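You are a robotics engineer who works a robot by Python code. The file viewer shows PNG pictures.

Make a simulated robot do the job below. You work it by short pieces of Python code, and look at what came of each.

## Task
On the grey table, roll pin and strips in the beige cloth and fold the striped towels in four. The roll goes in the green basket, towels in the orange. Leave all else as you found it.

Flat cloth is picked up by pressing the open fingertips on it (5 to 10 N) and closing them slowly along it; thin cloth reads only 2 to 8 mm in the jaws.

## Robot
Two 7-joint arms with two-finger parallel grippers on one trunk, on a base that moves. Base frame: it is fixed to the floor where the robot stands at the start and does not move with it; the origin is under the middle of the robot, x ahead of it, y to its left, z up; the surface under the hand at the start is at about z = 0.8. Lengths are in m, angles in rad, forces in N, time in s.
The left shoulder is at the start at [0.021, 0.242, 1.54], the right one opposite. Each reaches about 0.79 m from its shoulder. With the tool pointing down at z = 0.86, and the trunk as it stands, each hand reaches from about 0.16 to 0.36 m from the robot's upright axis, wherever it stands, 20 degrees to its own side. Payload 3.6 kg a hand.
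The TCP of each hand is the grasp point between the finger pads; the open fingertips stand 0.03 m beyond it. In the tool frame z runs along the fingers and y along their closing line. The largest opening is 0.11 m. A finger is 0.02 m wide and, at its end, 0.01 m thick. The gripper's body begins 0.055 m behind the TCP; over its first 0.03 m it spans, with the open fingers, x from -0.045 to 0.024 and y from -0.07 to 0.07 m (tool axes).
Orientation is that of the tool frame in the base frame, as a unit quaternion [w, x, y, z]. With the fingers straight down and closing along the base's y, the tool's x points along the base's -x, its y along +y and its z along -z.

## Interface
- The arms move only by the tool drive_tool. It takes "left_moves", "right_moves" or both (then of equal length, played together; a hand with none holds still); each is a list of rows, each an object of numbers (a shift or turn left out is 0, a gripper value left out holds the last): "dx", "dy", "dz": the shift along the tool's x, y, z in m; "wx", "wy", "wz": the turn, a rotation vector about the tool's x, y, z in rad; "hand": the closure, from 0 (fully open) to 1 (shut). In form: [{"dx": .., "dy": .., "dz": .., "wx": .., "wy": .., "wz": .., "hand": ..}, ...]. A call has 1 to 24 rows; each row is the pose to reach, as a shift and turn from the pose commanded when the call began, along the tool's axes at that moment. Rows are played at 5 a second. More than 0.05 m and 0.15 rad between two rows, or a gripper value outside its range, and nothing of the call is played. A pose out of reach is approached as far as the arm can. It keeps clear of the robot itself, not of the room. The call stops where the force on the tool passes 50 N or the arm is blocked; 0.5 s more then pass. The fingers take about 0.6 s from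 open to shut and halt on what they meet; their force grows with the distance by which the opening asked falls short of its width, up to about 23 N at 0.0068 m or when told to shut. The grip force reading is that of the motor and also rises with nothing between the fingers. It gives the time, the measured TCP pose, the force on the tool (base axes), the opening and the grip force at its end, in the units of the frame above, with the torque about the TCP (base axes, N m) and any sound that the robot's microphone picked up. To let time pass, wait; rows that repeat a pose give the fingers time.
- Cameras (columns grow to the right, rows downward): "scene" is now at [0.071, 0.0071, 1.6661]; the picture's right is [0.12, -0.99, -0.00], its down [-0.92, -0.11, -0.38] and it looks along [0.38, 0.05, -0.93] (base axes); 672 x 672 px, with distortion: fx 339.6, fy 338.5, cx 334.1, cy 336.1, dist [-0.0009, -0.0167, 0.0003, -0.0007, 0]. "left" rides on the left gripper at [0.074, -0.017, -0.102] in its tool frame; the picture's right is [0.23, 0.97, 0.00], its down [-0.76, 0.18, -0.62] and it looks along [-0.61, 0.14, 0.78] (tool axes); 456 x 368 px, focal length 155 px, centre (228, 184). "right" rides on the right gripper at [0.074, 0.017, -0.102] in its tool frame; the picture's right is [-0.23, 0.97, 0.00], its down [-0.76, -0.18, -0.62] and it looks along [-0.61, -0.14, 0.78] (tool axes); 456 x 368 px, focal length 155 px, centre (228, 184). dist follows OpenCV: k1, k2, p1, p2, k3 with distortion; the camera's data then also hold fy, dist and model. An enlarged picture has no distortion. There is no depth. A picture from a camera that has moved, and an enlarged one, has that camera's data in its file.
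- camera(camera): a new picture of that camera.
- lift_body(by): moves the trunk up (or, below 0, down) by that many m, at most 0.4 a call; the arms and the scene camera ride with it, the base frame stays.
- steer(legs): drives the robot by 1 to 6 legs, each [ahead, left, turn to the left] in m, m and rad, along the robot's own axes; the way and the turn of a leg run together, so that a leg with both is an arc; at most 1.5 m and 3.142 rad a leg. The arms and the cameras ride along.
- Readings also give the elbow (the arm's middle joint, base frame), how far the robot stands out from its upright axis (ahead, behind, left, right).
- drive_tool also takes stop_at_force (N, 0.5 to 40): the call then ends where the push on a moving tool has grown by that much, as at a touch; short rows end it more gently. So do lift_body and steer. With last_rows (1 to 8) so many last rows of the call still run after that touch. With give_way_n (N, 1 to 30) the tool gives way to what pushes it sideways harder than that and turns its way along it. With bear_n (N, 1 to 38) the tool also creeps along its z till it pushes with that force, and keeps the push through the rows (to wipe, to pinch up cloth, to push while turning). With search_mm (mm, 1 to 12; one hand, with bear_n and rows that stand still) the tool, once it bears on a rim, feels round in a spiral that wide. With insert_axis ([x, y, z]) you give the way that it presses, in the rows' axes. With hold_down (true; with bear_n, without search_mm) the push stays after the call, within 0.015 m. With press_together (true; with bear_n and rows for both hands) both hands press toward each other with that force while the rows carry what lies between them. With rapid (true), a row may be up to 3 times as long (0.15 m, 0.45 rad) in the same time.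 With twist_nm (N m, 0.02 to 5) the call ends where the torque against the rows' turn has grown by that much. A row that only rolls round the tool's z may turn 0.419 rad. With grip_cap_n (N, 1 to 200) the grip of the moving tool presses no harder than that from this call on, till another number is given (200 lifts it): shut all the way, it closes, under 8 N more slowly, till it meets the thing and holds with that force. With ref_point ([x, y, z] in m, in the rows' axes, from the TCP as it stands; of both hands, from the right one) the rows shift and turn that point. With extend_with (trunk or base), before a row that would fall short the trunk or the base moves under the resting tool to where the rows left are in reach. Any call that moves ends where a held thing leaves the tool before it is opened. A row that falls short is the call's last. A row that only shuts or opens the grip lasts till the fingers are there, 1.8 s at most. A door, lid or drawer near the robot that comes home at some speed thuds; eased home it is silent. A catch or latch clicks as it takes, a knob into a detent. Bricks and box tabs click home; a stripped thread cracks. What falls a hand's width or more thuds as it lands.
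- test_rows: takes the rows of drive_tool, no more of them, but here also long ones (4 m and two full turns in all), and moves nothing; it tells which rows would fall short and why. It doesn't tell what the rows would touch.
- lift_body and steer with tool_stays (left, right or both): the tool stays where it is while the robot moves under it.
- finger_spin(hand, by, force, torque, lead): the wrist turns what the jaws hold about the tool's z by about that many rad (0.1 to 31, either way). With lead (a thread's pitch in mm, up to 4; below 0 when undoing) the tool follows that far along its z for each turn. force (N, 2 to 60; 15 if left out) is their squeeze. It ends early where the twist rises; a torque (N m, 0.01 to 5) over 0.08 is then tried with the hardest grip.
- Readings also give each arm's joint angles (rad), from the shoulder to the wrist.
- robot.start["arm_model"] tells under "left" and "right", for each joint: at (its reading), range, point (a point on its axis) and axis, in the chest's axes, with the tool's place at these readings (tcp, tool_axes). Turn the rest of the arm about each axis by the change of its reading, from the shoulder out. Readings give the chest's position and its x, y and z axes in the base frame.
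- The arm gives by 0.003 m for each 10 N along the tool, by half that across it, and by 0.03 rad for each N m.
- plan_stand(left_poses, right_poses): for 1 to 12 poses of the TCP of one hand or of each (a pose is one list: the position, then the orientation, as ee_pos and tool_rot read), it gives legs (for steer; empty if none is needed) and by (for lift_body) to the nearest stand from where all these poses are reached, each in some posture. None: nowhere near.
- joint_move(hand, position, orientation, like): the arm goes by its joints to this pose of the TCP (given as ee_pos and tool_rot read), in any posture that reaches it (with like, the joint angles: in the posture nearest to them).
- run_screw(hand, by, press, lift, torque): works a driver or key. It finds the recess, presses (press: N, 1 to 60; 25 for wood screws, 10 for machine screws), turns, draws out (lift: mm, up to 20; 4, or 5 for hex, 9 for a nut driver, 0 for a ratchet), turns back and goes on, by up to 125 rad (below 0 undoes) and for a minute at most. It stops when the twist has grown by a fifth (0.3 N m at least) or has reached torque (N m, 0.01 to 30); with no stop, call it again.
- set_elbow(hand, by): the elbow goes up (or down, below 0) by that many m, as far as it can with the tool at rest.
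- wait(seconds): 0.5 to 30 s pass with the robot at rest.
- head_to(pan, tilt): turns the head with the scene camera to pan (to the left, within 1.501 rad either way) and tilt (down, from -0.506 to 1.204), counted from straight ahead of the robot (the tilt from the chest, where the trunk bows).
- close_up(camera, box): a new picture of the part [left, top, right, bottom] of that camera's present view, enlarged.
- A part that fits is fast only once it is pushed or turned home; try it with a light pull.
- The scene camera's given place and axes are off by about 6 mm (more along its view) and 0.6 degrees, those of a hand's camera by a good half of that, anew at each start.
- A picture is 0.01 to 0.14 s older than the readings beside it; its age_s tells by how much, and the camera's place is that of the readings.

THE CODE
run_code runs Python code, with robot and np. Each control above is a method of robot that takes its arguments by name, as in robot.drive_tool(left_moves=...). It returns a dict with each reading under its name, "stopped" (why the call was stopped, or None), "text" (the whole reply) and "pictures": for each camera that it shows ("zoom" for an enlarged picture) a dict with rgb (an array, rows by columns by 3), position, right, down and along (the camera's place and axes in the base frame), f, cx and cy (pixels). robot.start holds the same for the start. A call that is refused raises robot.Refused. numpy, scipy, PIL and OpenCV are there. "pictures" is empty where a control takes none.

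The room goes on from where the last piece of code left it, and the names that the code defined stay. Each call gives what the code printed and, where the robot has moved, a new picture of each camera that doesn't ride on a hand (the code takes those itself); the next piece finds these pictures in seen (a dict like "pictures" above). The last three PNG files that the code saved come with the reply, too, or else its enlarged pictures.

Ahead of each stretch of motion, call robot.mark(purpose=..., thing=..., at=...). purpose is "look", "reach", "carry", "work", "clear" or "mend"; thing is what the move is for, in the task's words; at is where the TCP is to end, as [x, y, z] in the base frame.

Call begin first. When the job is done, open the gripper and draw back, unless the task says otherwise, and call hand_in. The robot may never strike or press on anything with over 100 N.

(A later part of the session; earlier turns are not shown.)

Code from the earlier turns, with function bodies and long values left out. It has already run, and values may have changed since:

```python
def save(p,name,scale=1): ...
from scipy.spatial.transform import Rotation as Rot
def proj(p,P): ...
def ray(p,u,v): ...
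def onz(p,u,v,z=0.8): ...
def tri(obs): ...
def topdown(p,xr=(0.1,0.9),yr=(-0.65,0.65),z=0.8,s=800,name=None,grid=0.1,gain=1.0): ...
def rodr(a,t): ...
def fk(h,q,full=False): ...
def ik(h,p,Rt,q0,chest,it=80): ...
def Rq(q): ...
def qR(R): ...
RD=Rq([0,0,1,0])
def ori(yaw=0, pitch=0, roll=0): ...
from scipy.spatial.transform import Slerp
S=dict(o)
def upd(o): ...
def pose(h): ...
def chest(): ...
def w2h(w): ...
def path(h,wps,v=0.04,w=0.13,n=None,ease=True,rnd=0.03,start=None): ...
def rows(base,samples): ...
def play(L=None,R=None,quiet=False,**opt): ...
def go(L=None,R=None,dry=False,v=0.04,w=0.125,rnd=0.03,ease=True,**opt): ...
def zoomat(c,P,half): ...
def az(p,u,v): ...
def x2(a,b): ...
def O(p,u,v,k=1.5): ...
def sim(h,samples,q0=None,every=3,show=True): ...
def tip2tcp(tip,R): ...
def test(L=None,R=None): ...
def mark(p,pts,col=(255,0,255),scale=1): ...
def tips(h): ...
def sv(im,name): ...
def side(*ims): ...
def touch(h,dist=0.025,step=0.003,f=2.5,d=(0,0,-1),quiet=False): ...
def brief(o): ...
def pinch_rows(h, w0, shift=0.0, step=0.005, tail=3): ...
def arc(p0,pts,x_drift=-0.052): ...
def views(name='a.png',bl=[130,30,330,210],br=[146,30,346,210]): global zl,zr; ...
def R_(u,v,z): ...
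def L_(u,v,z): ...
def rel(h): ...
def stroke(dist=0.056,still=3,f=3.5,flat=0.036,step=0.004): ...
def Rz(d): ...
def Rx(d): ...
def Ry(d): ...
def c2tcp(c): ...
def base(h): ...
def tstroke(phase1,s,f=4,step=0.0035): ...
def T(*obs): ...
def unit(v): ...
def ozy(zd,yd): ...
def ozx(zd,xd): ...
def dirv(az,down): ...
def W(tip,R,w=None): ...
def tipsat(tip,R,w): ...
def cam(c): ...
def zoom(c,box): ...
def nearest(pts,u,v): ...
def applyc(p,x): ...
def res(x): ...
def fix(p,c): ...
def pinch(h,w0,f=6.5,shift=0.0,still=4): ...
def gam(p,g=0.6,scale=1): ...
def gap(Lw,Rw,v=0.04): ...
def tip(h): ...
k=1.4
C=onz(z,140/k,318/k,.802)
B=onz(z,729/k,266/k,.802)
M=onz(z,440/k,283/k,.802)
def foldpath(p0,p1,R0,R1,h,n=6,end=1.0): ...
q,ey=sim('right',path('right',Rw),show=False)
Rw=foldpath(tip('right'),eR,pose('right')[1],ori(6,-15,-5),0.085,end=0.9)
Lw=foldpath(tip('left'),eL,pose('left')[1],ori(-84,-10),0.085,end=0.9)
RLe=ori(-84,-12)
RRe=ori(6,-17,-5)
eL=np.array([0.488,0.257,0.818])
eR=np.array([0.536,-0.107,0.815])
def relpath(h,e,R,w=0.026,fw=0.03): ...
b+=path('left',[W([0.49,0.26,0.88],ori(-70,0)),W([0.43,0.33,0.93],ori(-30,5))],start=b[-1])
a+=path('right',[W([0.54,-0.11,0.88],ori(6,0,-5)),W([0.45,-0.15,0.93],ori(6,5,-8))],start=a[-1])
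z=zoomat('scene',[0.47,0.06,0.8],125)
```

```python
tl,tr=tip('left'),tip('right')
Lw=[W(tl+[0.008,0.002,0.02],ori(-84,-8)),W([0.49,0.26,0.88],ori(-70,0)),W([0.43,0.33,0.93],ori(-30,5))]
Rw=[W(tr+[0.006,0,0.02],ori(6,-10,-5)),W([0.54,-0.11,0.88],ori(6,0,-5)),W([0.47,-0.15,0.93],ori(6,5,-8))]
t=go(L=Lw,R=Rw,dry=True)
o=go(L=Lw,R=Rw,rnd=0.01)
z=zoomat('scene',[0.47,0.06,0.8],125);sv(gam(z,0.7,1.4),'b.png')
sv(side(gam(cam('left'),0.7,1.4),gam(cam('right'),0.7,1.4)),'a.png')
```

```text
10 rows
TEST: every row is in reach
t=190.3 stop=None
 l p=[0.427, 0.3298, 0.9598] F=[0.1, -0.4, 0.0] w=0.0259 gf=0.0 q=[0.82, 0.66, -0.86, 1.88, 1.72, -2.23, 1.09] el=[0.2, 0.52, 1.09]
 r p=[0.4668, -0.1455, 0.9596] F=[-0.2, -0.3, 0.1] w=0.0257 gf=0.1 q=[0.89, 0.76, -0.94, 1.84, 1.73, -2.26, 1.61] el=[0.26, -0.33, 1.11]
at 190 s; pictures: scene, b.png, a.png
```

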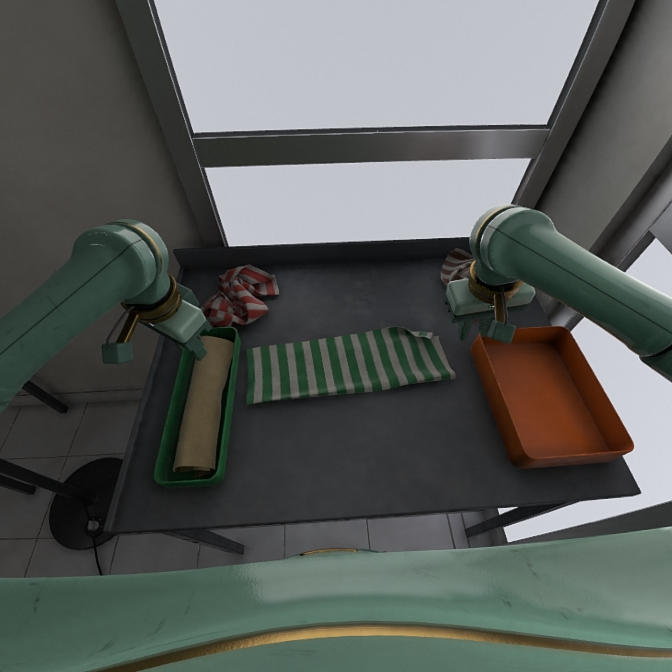

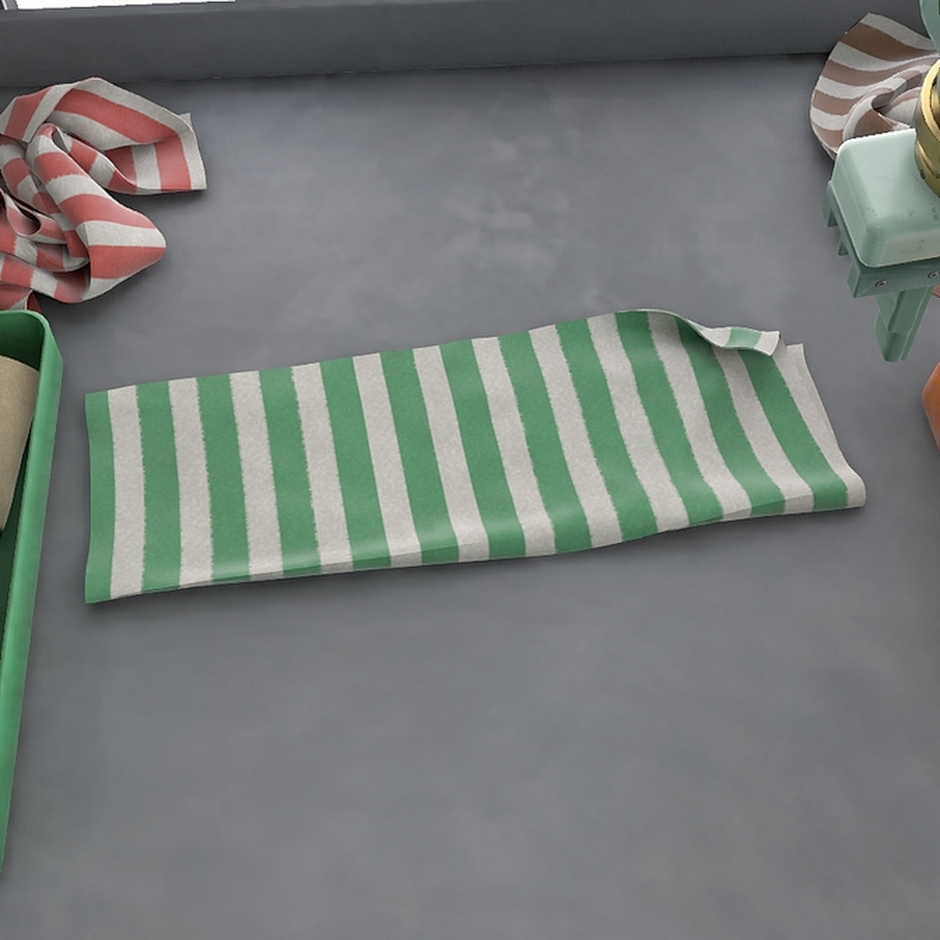

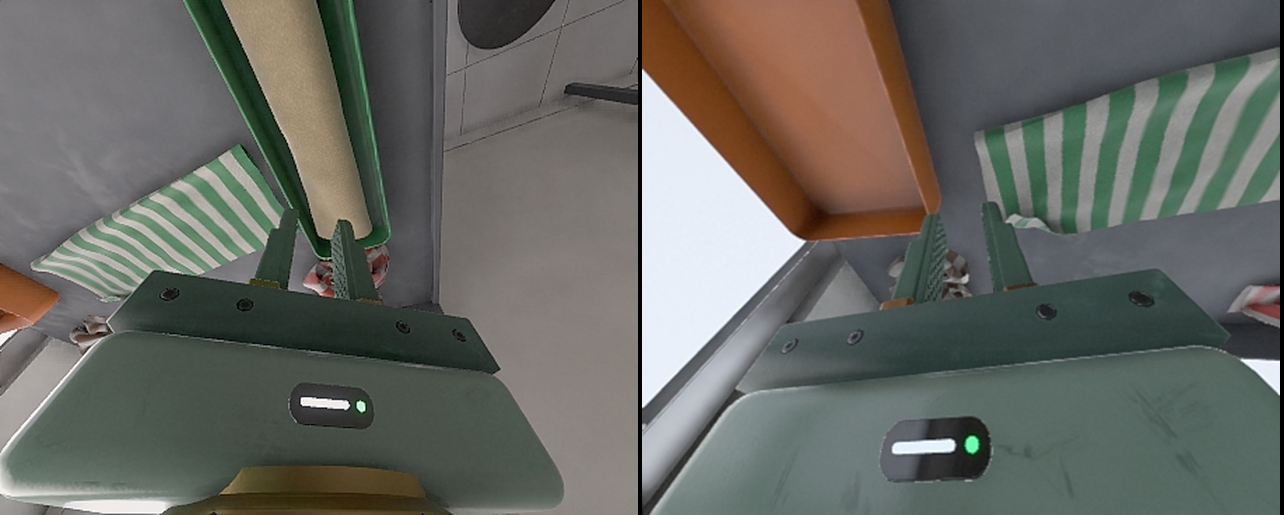

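```python
k=1.4
pts={nm:onz(z,u/k,v/k,h) for nm,u,v,h in[('FL',85,394,.805),('NL',86,603,.805),('FR',803,344,.802),('NR',865,505,.805),('FM',440,345,.806),('NM',490,560,.806)]}
for n_,p_ in pts.items(): print(n_,p_)
z2=zoomat('scene',[0.55,-0.10,0.81],35);sv(gam(z2,0.8,1),'b.png')
zr=zoom('right',[240,120,330,190]);sv(gam(zr,0.7,1.5),'a.png')
zo=zoom('scene',[455,305,655,485]);sv(topdown(zo,xr=(0.22,0.6),yr=(-0.46,-0.14),z=0.855,s=2000,grid=0.05,gain=1.4),'c.png')
```

```text
FL [0.5142 0.2778 0.805 ]
NL [0.387  0.2574 0.805 ]
FR [ 0.5562 -0.1384  0.802 ]
NR [ 0.4475 -0.1521  0.805 ]
FM [0.5501 0.076  0.806 ]
NM [0.4125 0.0509 0.806 ]
at 190 s; pictures: b.png, a.png, c.png
```

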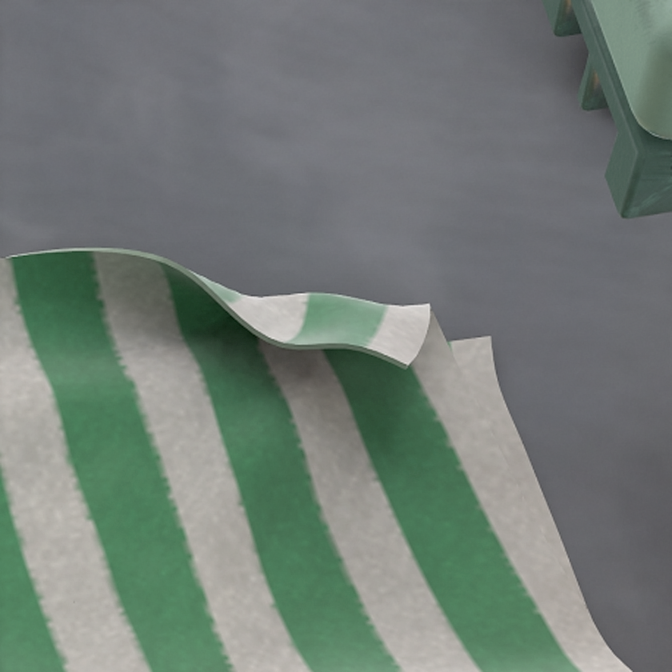

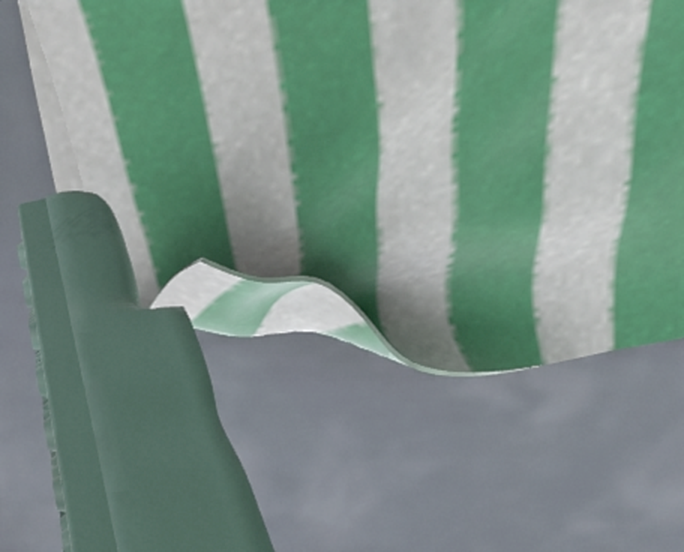

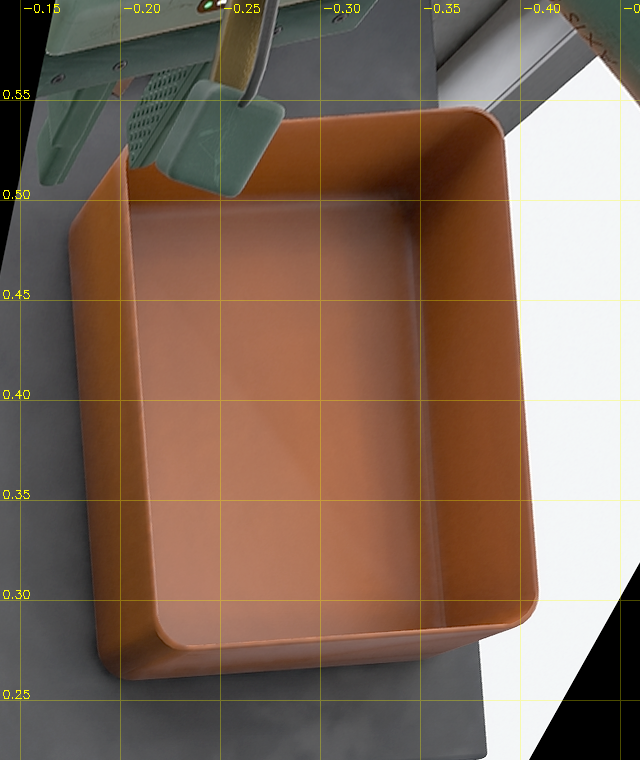

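```python
def orix(yaw,lean,pitch=0,flip=True):
    # closing line horizontal across azimuth yaw+90; fingers lean toward azimuth yaw; then pitched about base y
    R=Rz(yaw)@Ry(-lean)@(Rz(180) if flip else np.eye(3))@RD
    return Ry(-pitch)@R
PM=np.array([0.483,0.0625,0.8]);RM=orix(7,30)
Rw=[W([0.47,-0.06,0.93],ori(95,12)),W(PM+[-0.01,0,0.06],Rz(7)@Ry(-25)@Rz(165)@RD,0.06),W(PM+[0,0,0.018],RM)]
a=path('right',Rw);q,ey=sim('right',a,every=5);test(R=a)
Rw2=[W(PM+[0,0,0.24],RM),W([0.50,-0.15,1.07],orix(-50,30,15)),W([0.52,-0.30,1.04],orix(-86,30,20)),W([0.43,-0.305,0.94],orix(-86,30,15)),W([0.32,-0.312,0.825],orix(-86,30,10))]
a2=path('right',Rw2,start=a[-1]);q,ey=sim('right',a2,q0=q,every=3);test(R=a+a2)
```

```text
r 0 [ 0.467 -0.142  0.96 ] el [ 0.26 -0.33  1.11] q [ 0.89  0.76 -0.94  1.85  1.72 -2.26  1.56] err 0.0001
r 5 [ 0.466 -0.112  0.96 ] el [ 0.26 -0.32  1.1 ] q [ 0.86  0.7  -0.92  1.89  1.64 -2.25  1.06] err 0.0000
r 10 [ 0.464 -0.079  0.959] el [ 0.26 -0.3   1.08] q [ 0.83  0.64 -0.91  1.91  1.57 -2.21  0.46] err 0.0000
r 15 [ 0.463 -0.036  0.945] el [ 0.27 -0.27  1.07] q [ 0.81  0.54 -0.95  1.89  1.43 -2.15 -0.13] err 0.0000
r 20 [0.462 0.018 0.913] el [ 0.27 -0.24  1.05] q [ 0.81  0.43 -1.1   1.83  1.16 -1.98 -0.71] err 0.0000
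r 25 [0.463 0.061 0.873] el [ 0.28 -0.22  1.05] q [ 0.85  0.37 -1.3   1.71  0.92 -1.71 -1.25] err 0.0000
r 28 [0.468 0.061 0.844] el [ 0.28 -0.22  1.05] q [ 0.85  0.37 -1.39  1.64  0.78 -1.55 -1.42] err 0.0002
TEST: every row is in reach
r 0 [0.468 0.061 0.862] el [ 0.28 -0.22  1.06] q [ 0.87  0.38 -1.37  1.69  0.82 -1.61 -1.41] err 0.0000
r 3 [0.468 0.061 0.955] el [ 0.3  -0.23  1.08] q [ 0.97  0.4  -1.26  1.89  1.1  -1.93 -1.29] err 0.0000
r 6 [0.469 0.055 1.06 ] el [ 0.33 -0.23  1.13] q [ 1.15  0.4  -1.15  2.01  1.49 -2.25 -1.09] err 0.0000
r 9 [ 0.474 -0.012  1.076] el [ 0.32 -0.27  1.15] q [ 1.2   0.55 -1.18  2.12  1.57 -2.41 -0.66] err 0.0000
r 12 [ 0.48  -0.084  1.085] el [ 0.31 -0.31  1.17] q [ 1.25  0.7  -1.23  2.16  1.66 -2.52 -0.27] err 0.0000
r 15 [ 0.488 -0.159  1.089] el [ 0.29 -0.35  1.19] q [ 1.29  0.85 -1.25  2.14  1.7  -2.55  0.01] err 0.0000
r 18 [ 0.503 -0.244  1.072] el [ 0.25 -0.38  1.19] q [ 1.2   0.99 -1.16  2.01  1.6  -2.39  0.04] err 0.0000
r 21 [ 0.472 -0.287  1.02 ] el [ 0.22 -0.4   1.19] q [ 1.07  1.11 -1.16  2.01  1.5  -2.23  0.1 ] err 0.0000
r 24 [ 0.396 -0.292  0.937] el [ 0.18 -0.42  1.17] q [ 0.85  1.19 -1.26  2.13  1.3  -2.07  0.17] err 0.0000
r 27 [ 0.337 -0.296  0.874] el [ 0.16 -0.42  1.16] q [ 0.7   1.21 -1.36  2.15  1.1  -1.94  0.22] err 0.0000
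r 29 [ 0.314 -0.297  0.85 ] el [ 0.15 -0.42  1.15] q [ 0.64  1.21 -1.4   2.13  1.03 -1.89  0.24] err 0.0003
TEST: every row is in reach
at 190 s; pictures: scene
```

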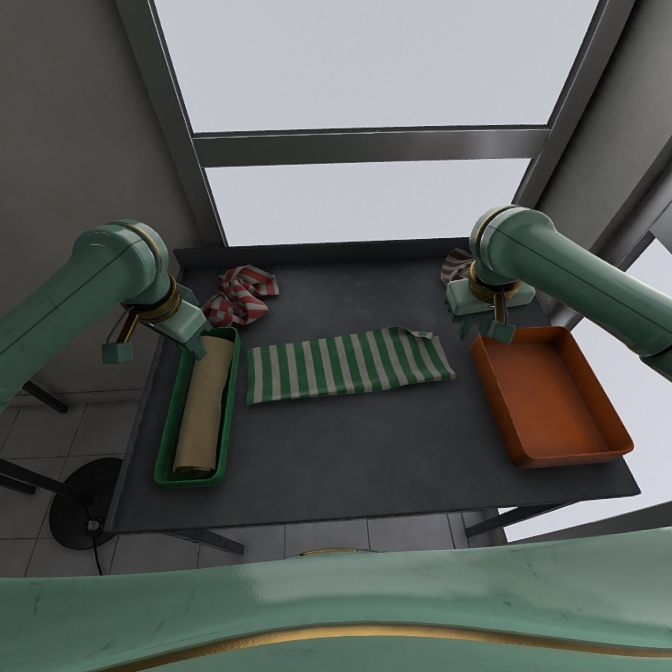

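```python
robot.mark(purpose='reach',thing='green striped towel',at=Rw[-1][0].tolist())
o=go(R=Rw,w=0.13,rnd=0.02)
def tips(h):
    p,R=pose(h);w=S[h+'_grip_width']/2
    return [p+R@np.array([sx*0.01,sy*w,0.03]) for sx in(-1,1) for sy in(-1,1)]
zr=cam('right');sv(mark(zr,tipsat(PM+[0,0,0.009],RM,0.06),scale=2),'a.png')
z=zoomat('scene',[0.47,0.06,0.8],125);sv(gam(z,0.7,1),'b.png')
```

```text
t=196.8 stop=None
 l p=[0.427, 0.3297, 0.9598] F=[-0.2, -0.2, 0.0] w=0.0259 gf=0.0 q=[0.82, 0.66, -0.86, 1.88, 1.72, -2.23, 1.09] el=[0.2, 0.52, 1.09]
 r p=[0.468, 0.0611, 0.8446] F=[-1.0, -1.1, 0.5] w=0.0608 gf=0.0 q=[0.85, 0.38, -1.39, 1.64, 0.78, -1.54, -1.42] el=[0.28, -0.22, 1.05]
at 197 s; pictures: scene, a.png, b.png
```

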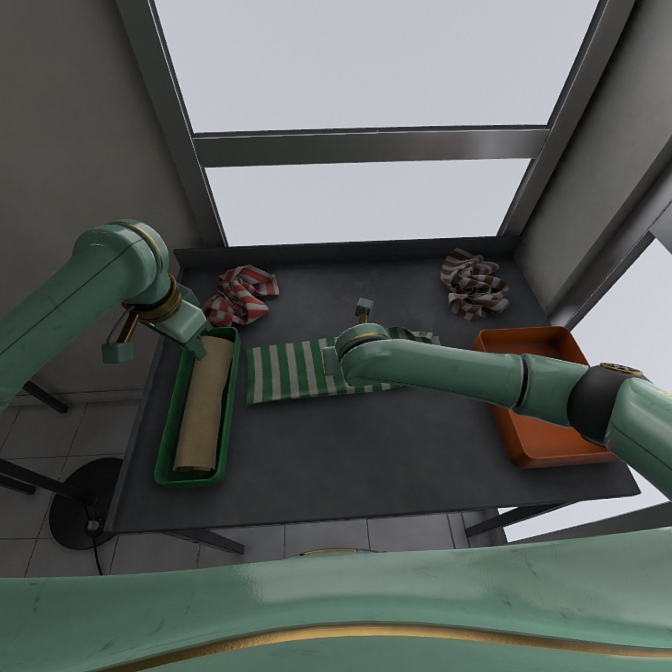

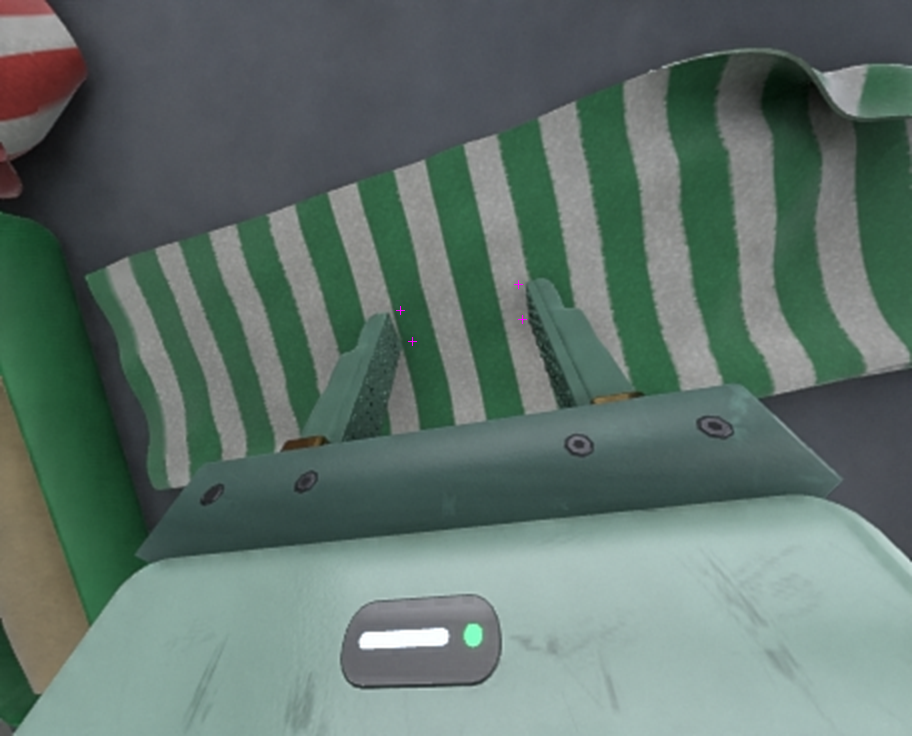

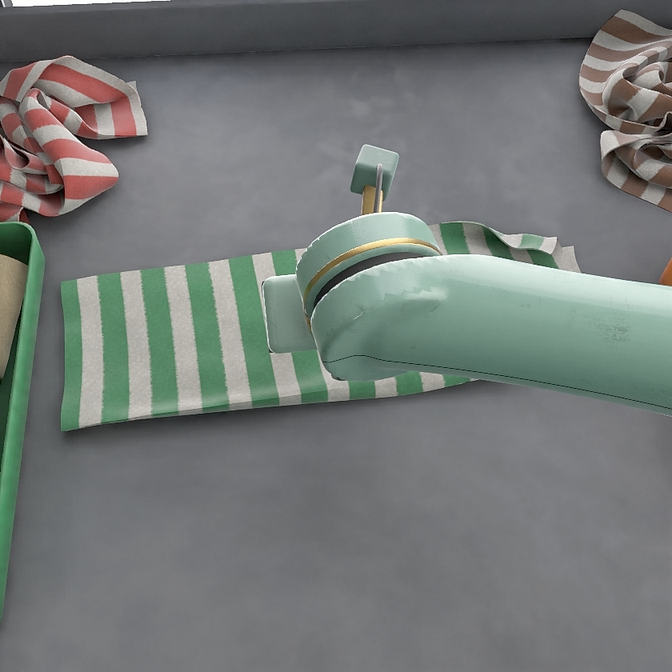

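```python
def pinch(h,w0,f=7,shift=0.0,still=4,step=0.006):
    p,R=pose(h);k=h[0].upper();ax=(R.T@np.array([0,0,-1.])).tolist()
    play(**{k:[(p,R,None)]*still},bear_n=f,insert_axis=ax,quiet=True)
    print('press',pose(h)[0],S[h+'_wrist_force'])
    return play(**{k:pinch_rows(h,w0,shift,step=step,tail=2)},bear_n=f,insert_axis=ax,grip_cap_n=200)
robot.mark(purpose='work',thing='green striped towel',at=tip2tcp(PM+[0,0,0.008],RM).tolist())
o=go(R=[W(PM+[0,0,0.011],RM)],v=0.01,quiet=True)
o=pinch('right',0.06,f=8.5,step=0.0075)
zr=zoom('right',[130,40,330,200]);sv(gam(zr,0.8,1.5),'a.png')
z=zoomat('scene',[0.47,0.06,0.8],125);sv(gam(z,0.7,1),'b.png')
zl=zoom('left',[20,100,240,230]);sv(gam(zl,0.7,1.5),'c.png')
```

```text
press [0.4688 0.0613 0.8332] [-0.5, -1.4, 8.9]
t=202.2 stop=None
 l p=[0.4265, 0.3298, 0.9598] F=[0.0, -0.2, -0.1] w=0.0259 gf=0.1 q=[0.82, 0.66, -0.86, 1.88, 1.72, -2.23, 1.09] el=[0.2, 0.52, 1.09]
 r p=[0.4685, 0.0612, 0.8332] F=[-0.3, -1.7, 8.8] w=0.0035 gf=17.2 q=[0.85, 0.36, -1.41, 1.61, 0.75, -1.51, -1.43] el=[0.28, -0.22, 1.05]
at 202 s; pictures: scene, a.png, b.png, c.png
```

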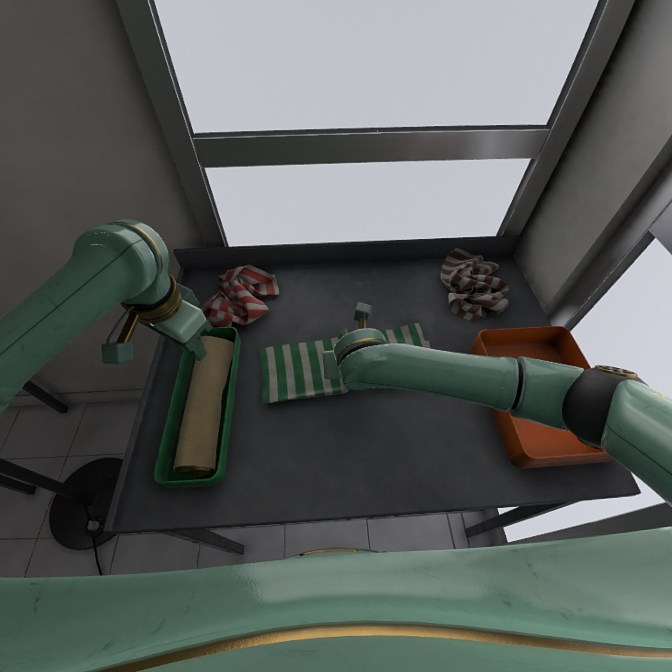

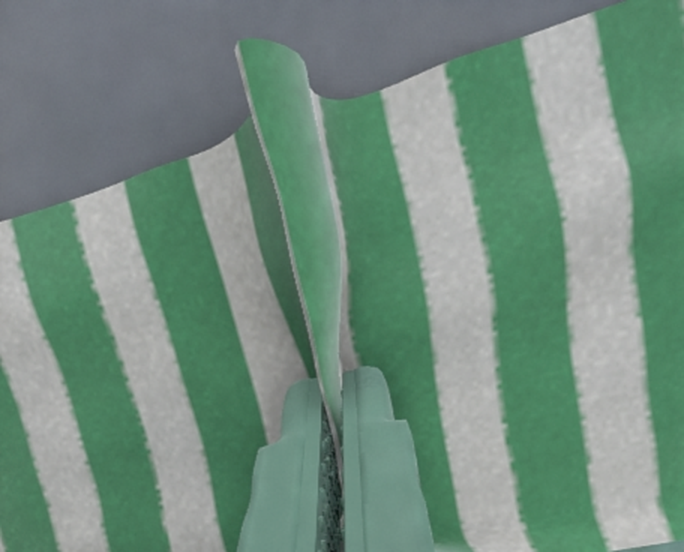

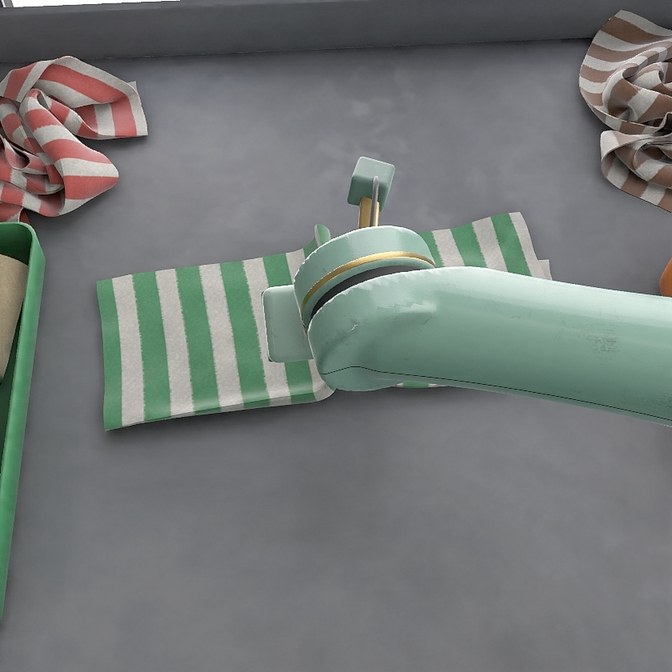

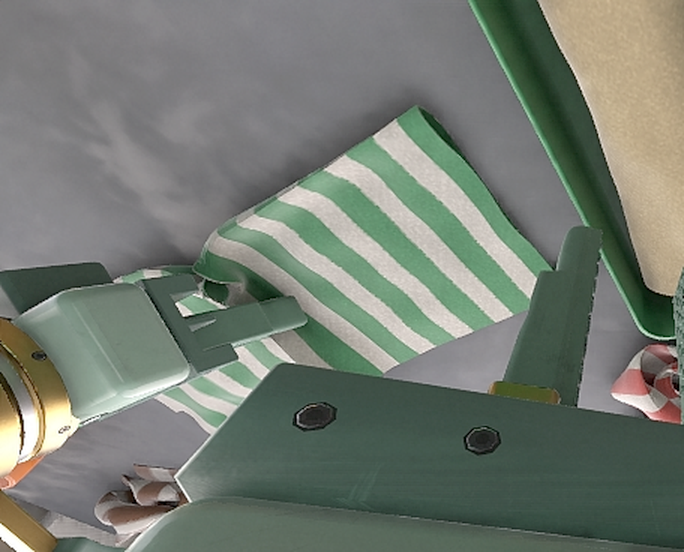

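```python
robot.mark(purpose='work',thing='green striped towel',at=tip2tcp(PM+[0,-0.03,0.24],RM).tolist())
o=go(R=[W(PM+[0,0,0.16],RM),W(PM+[0.005,-0.02,0.24],orix(-10,30,10))],v=0.022)
z=zoomat('scene',[0.48,0.04,0.93],110);sv(gam(z,0.7,1),'b.png')
sv(side(gam(cam('left'),0.7,1.4),gam(cam('right'),0.7,1.4)),'a.png')
```

```text
t=205.3 stop=None
 l p=[0.427, 0.3298, 0.9595] F=[0.0, 0.0, 0.0] w=0.0259 gf=0.1 q=[0.82, 0.66, -0.86, 1.88, 1.72, -2.23, 1.09] el=[0.2, 0.52, 1.09]
 r p=[0.4708, 0.0444, 1.0601] F=[-0.9, -0.8, 0.6] w=0.0035 gf=17.5 q=[1.14, 0.37, -1.23, 2.04, 1.42, -2.47, -0.65] el=[0.33, -0.22, 1.13]
at 206 s; pictures: scene, b.png, a.png
```

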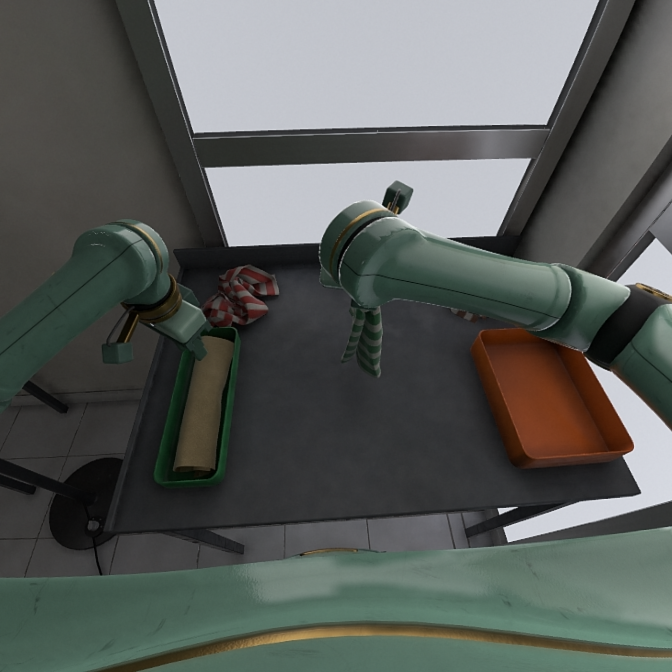

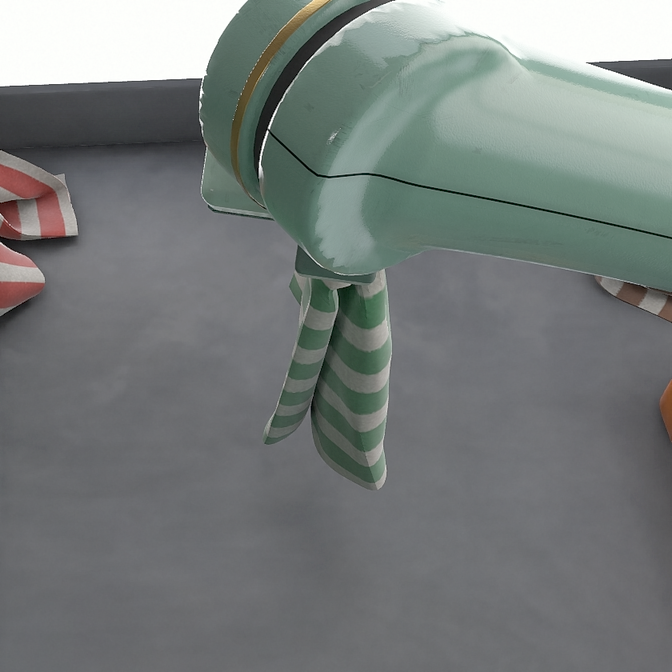

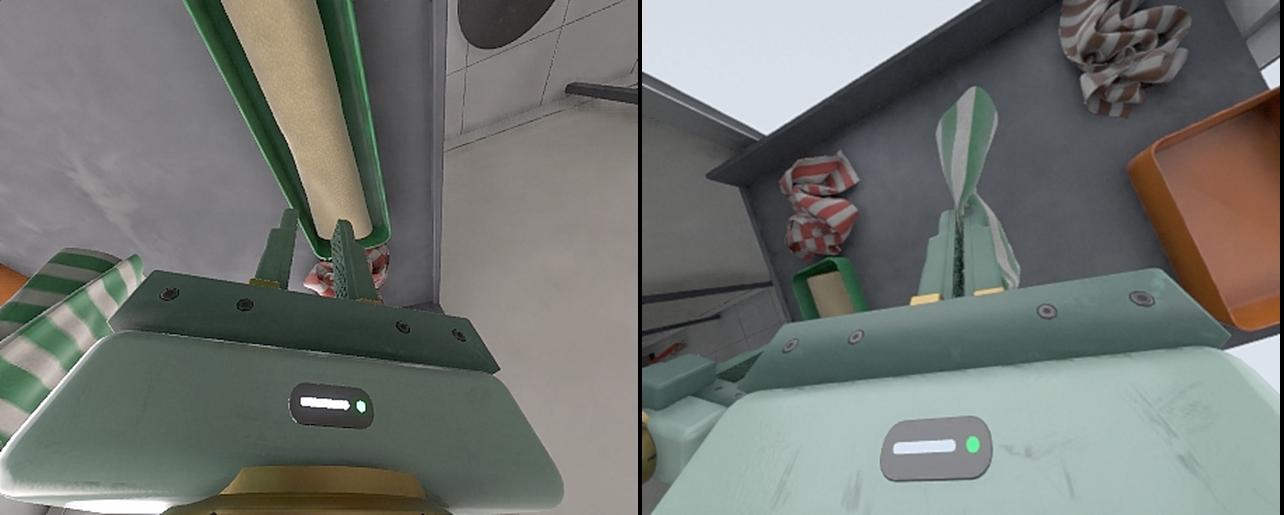

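```python
robot.mark(purpose='carry',thing='green striped towel',at=[0.50,-0.29,1.07])
Rw=[W([0.515,-0.17,1.06],orix(-75,30,42))]
q,ey=sim('right',path('right',Rw),every=4);t=go(R=Rw,dry=True)
o=go(R=Rw,v=0.03)
o=robot.set_elbow(hand='right',by=-0.09);upd(o);brief(o)
Rw2=[W([0.52,-0.30,1.05],orix(-86,30,42)),W([0.43,-0.305,0.94],orix(-86,30,28)),W([0.32,-0.312,0.825],orix(-86,30,10))]
q,ey=sim('right',path('right',Rw2),every=2);t=go(R=Rw2,dry=True)
```

```text
r 0 [0.472 0.033 1.061] el [ 0.33 -0.23  1.13] q [ 1.13  0.4  -1.23  2.06  1.4  -2.48 -0.6 ] err 0.0003
r 4 [ 0.481 -0.04   1.067] el [ 0.3  -0.27  1.12] q [ 1.06  0.55 -1.19  2.17  1.3  -2.57 -0.19] err 0.0000
r 8 [ 0.49  -0.114  1.073] el [ 0.28 -0.31  1.11] q [ 0.96  0.68 -1.08  2.19  1.24 -2.66  0.19] err 0.0000
r 11 [ 0.495 -0.156  1.077] el [ 0.26 -0.32  1.11] q [ 0.9   0.73 -0.99  2.18  1.22 -2.71  0.39] err 0.0002
12 rows
TEST: every row is in reach
t=209.0 stop=None
 l p=[0.427, 0.3297, 0.9595] F=[0.2, -0.3, -0.2] w=0.0259 gf=0.0 q=[0.82, 0.66, -0.86, 1.88, 1.72, -2.23, 1.09] el=[0.2, 0.52, 1.09]
 r p=[0.4936, -0.1558, 1.0767] F=[-0.7, -0.8, 0.9] w=0.0035 gf=16.8 q=[0.88, 0.71, -0.97, 2.18, 1.23, -2.74, 0.4] el=[0.26, -0.32, 1.1]
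t=210.4 stop=None
 l p=[0.4272, 0.3296, 0.9597] F=[0.2, -0.3, 0.0] w=0.0259 gf=0.0 q=[0.82, 0.66, -0.86, 1.88, 1.72, -2.23, 1.09] el=[0.2, 0.52, 1.09]
 r p=[0.4938, -0.156, 1.0766] F=[0.0, -0.7, 0.8] w=0.0035 gf=16.6 q=[0.55, 0.41, -0.54, 2.18, 0.68, -2.56, -0.24] el=[0.22, -0.25, 1.01]
r 0 [ 0.495 -0.177  1.075] el [ 0.21 -0.27  1.02] q [ 0.53  0.46 -0.49  2.19  0.7  -2.52 -0.24] err 0.0000
r 2 [ 0.499 -0.246  1.071] el [ 0.19 -0.32  1.04] q [ 0.47  0.63 -0.34  2.17  0.79 -2.35 -0.26] err 0.0000
r 4 [ 0.482 -0.286  1.044] el [ 0.16 -0.35  1.05] q [ 0.35  0.74 -0.25  2.17  0.85 -2.26 -0.26] err 0.0000
r 6 [ 0.437 -0.289  0.988] el [ 0.12 -0.35  1.04] q [ 0.17  0.76 -0.24  2.21  0.85 -2.24 -0.23] err 0.0000
r 8 [ 0.391 -0.292  0.934] el [ 0.09 -0.36  1.04] q [ 0.02  0.79 -0.26  2.21  0.85 -2.21 -0.21] err 0.0000
r 10 [ 0.343 -0.295  0.882] el [ 0.06 -0.37  1.04] q [-0.11  0.81 -0.29  2.18  0.84 -2.16 -0.21] err 0.0000
r 12 [ 0.314 -0.297  0.85 ] el [ 0.04 -0.37  1.04] q [-0.17  0.81 -0.32  2.13  0.82 -2.12 -0.22] err 0.0000
13 rows
TEST: every row is in reach
at 211 s; pictures: scene
```

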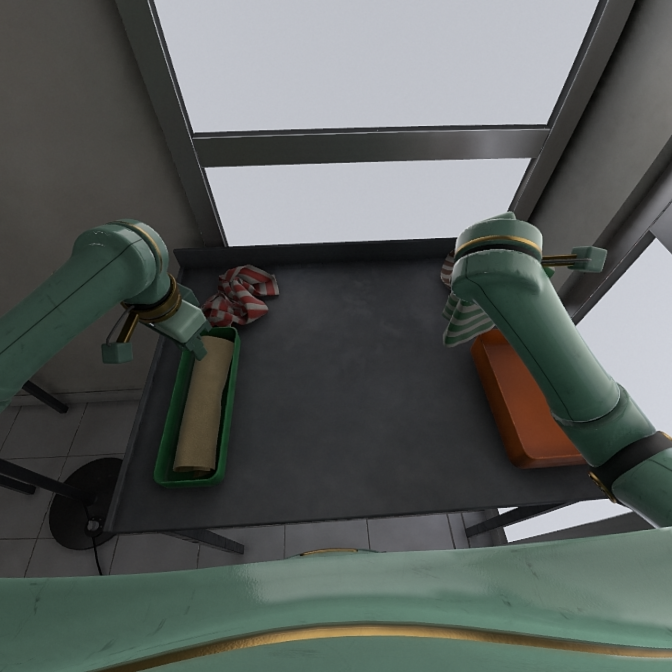

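```python
o=go(R=[W([0.505,-0.27,1.055],orix(-86,30,42)),W([0.505,-0.298,1.03],orix(-86,30,42))],v=0.025,rnd=0.015)
print(o['stands out'])
z=zoomat('scene',[0.45,-0.28,0.88],110);sv(gam(z,0.7,1),'b.png')
zl=zoom('left',[0,150,120,260]);cr=cam('right')
sv(side(gam(zl,0.7,1.4),gam(cr,0.7,1.4)),'a.png')
```

```text
t=213.8 stop=None
 l p=[0.427, 0.3297, 0.9596] F=[-0.1, -0.4, 0.2] w=0.0259 gf=0.1 q=[0.82, 0.66, -0.86, 1.88, 1.72, -2.23, 1.09] el=[0.2, 0.52, 1.09]
 r p=[0.4866, -0.2829, 1.0473] F=[-0.5, -0.8, 0.7] w=0.0035 gf=17.2 q=[0.34, 0.71, -0.24, 2.18, 0.76, -2.19, -0.29] el=[0.16, -0.34, 1.04]
[0.5, 0.29, 0.5, 0.52]
at 215 s; pictures: scene, b.png, a.png
```

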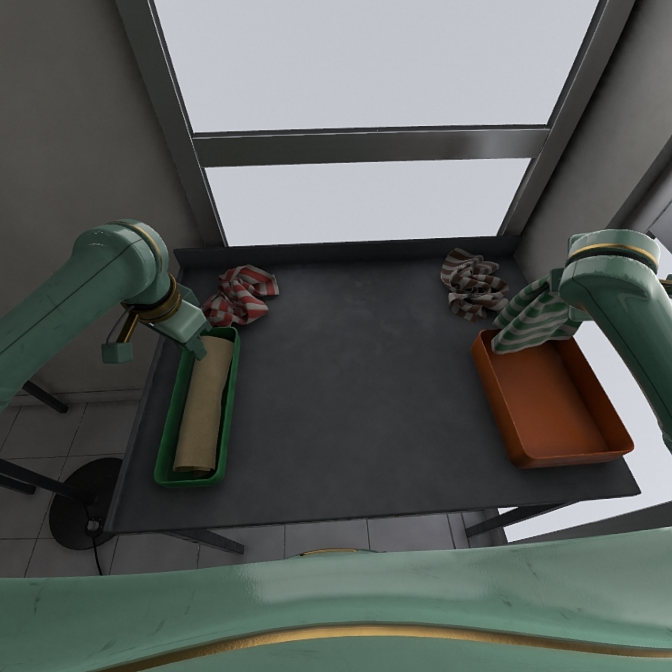

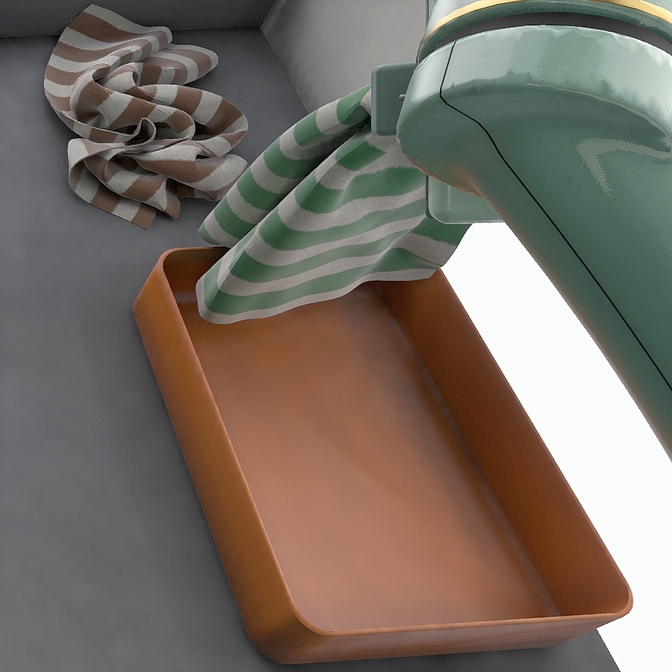

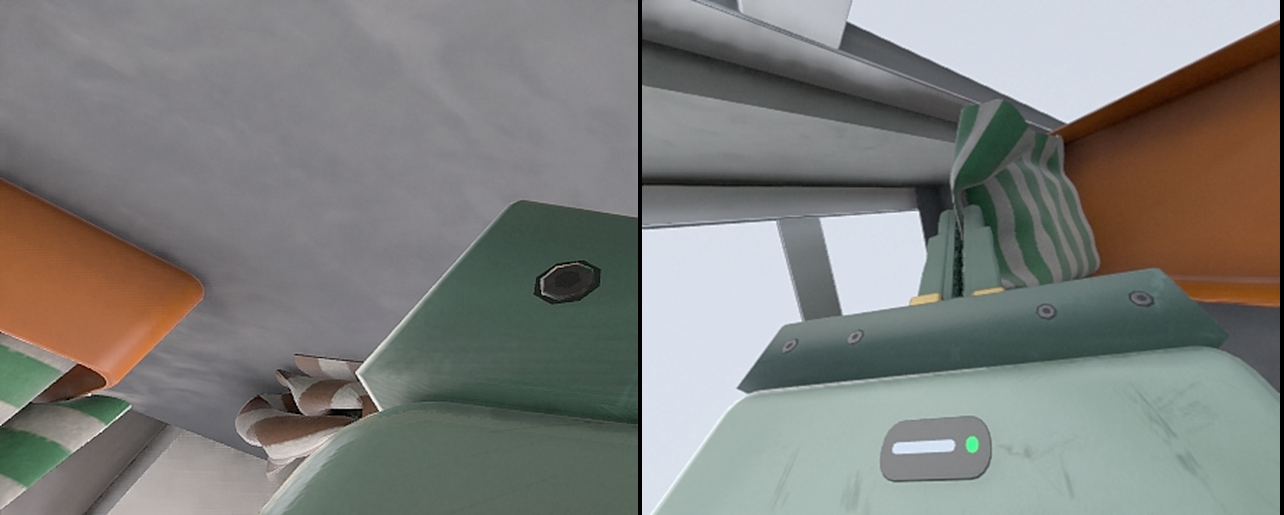

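```python
T((z,205,320,1),(cr,1099-642,265,1.4));T((z,432,277,1),(cr,1060-642,135,1.4));T((z,200,237,1),(zl,131,407,1.4));print(tip('right'))
```

```text
[ 0.4798 -0.2258  0.8463] [0.0018 0.0018]
[ 0.509  -0.3813  0.8587] [0.0007 0.0007]
[ 0.5562 -0.2432  0.8434] [0.002 0.002]
[ 0.5047 -0.2979  1.0287]
at 215 s; pictures: none, as the robot has not moved
```

```python
Rw=[W([0.535,-0.293,1.003],orix(-86,30,38)),W([0.52,-0.294,0.986],orix(-86,30,38)),W([0.47,-0.298,0.968],orix(-86,30,35)),W([0.39,-0.304,0.915],orix(-86,30,28)),W([0.335,-0.308,0.853],orix(-86,30,20))]
q,ey=sim('right',path('right',Rw),show=False);print(ey[:,1].min())
robot.mark(purpose='carry',thing='green striped towel',at=Rw[-1][0].tolist())
o=go(R=Rw,v=0.018,rnd=0.012);print(o['stands out'])
z=zoomat('scene',[0.42,-0.29,0.83],100);sv(gam(z,0.7,1),'b.png')
cr=cam('right');sv(gam(cr,0.7,1.6),'a.png')
```

```text
-0.37441146313895474
t=218.8 stop=None
 l p=[0.4269, 0.3296, 0.9598] F=[-0.3, -0.3, 0.1] w=0.0259 gf=0.1 q=[0.82, 0.66, -0.86, 1.88, 1.72, -2.23, 1.09] el=[0.2, 0.52, 1.09]
 r p=[0.3237, -0.2933, 0.8783] F=[-0.2, -0.3, 0.5] w=0.0032 gf=16.6 q=[-0.23, 0.83, -0.28, 2.24, 0.68, -2.04, -0.18] el=[0.03, -0.37, 1.05]
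[0.5, 0.29, 0.49, 0.54]
at 219 s; pictures: scene, b.png, a.png
```

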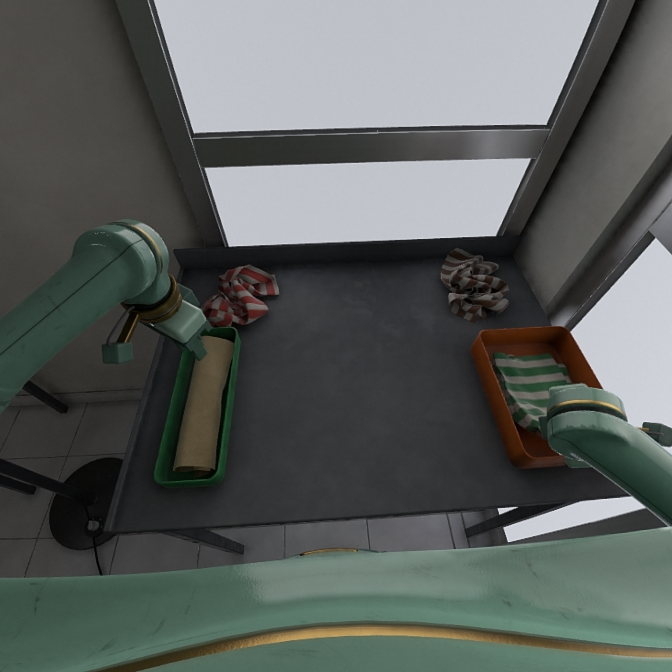

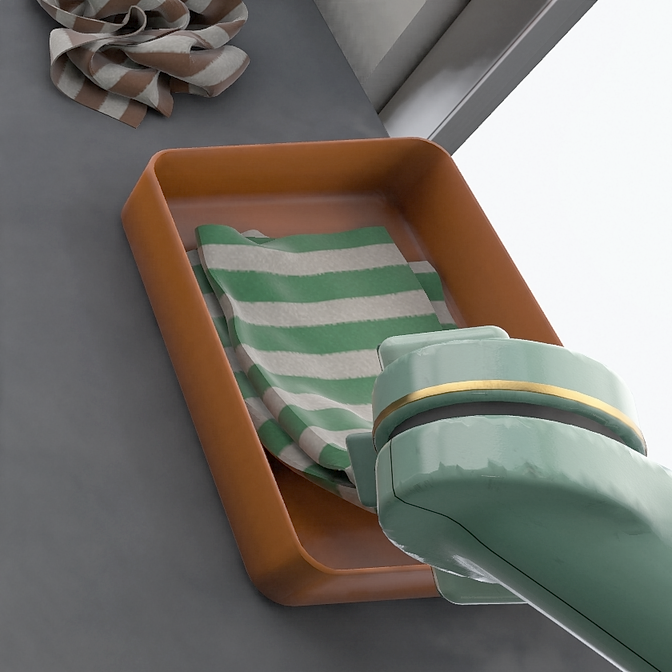

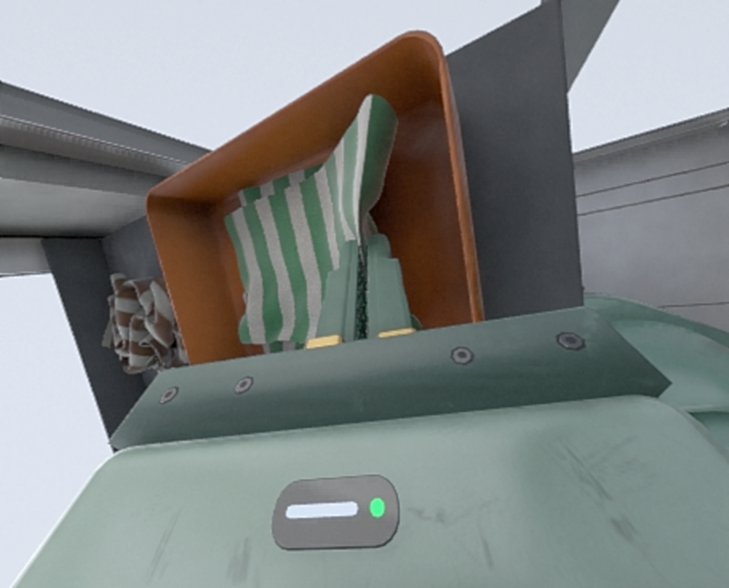

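```python
Re=orix(-86,30,20);e=np.array([0.32,-0.31,0.828])
o=go(R=[W(e,Re)],v=0.01,stop_at_force=5)
t=tip2tcp(e,Re)
a=[(t,Re,w2h(0.014)),(t,Re,w2h(0.026)),(t-Re[:,2]*0.008,Re,w2h(0.03))]
a+=path('right',[(t-Re[:,2]*0.045+[0,0,0.005],),W([0.36,-0.2,0.93],orix(-70,20,15)),W([0.42,-0.10,0.96],ori(70,15,-5))],start=a[-1],v=0.03,rnd=0.015)
q,ey=sim('right',a,show=False);print(ey[:,1].min())
robot.mark(purpose='clear',thing='green striped towel',at=a[-1][0].tolist())
o=play(R=a)
z=zoomat('scene',[0.41,-0.30,0.82],85);sv(gam(z,0.7,1.3),'b.png')
sv(topdown(z,xr=(0.24,0.58),yr=(-0.44,-0.17),z=0.81,s=2200,grid=0.05,gain=1.4),'a.png')
```

```text
t=220.5 stop=None
 l p=[0.4269, 0.3296, 0.9597] F=[-0.2, -0.3, 0.0] w=0.0259 gf=0.1 q=[0.82, 0.66, -0.86, 1.88, 1.72, -2.23, 1.09] el=[0.2, 0.52, 1.09]
 r p=[0.3115, -0.2949, 0.8516] F=[-0.3, -0.2, 0.6] w=0.0032 gf=17.3 q=[-0.27, 0.84, -0.34, 2.19, 0.57, -1.92, -0.17] el=[0.02, -0.38, 1.06]
-0.37721573533767166
t=222.8 stop=stopped in row 3 (right hand): the arm was blocked (hand on something outside); the commanded pose is now the measured one
 l p=[0.4269, 0.3296, 0.9597] F=[0.1, 0.0, 0.0] w=0.0259 gf=0.0 q=[0.82, 0.66, -0.86, 1.88, 1.72, -2.23, 1.09] el=[0.2, 0.52, 1.09]
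 r p=[0.3097, -0.2944, 0.8517] F=[0.2, -0.3, 0.9] w=0.0302 gf=0.1 q=[0.4, 1.21, -1.22, 2.19, 0.79, -1.88, 0.33] el=[0.13, -0.43, 1.14]
 !! the right forearm leant on something, up to 18 N
 !! stops so far: 1
 !! stopped in row 3 (right hand): the arm was blocked (hand on something outside); the commanded pose is now the measured one
at 223 s; pictures: scene, b.png, a.png
```

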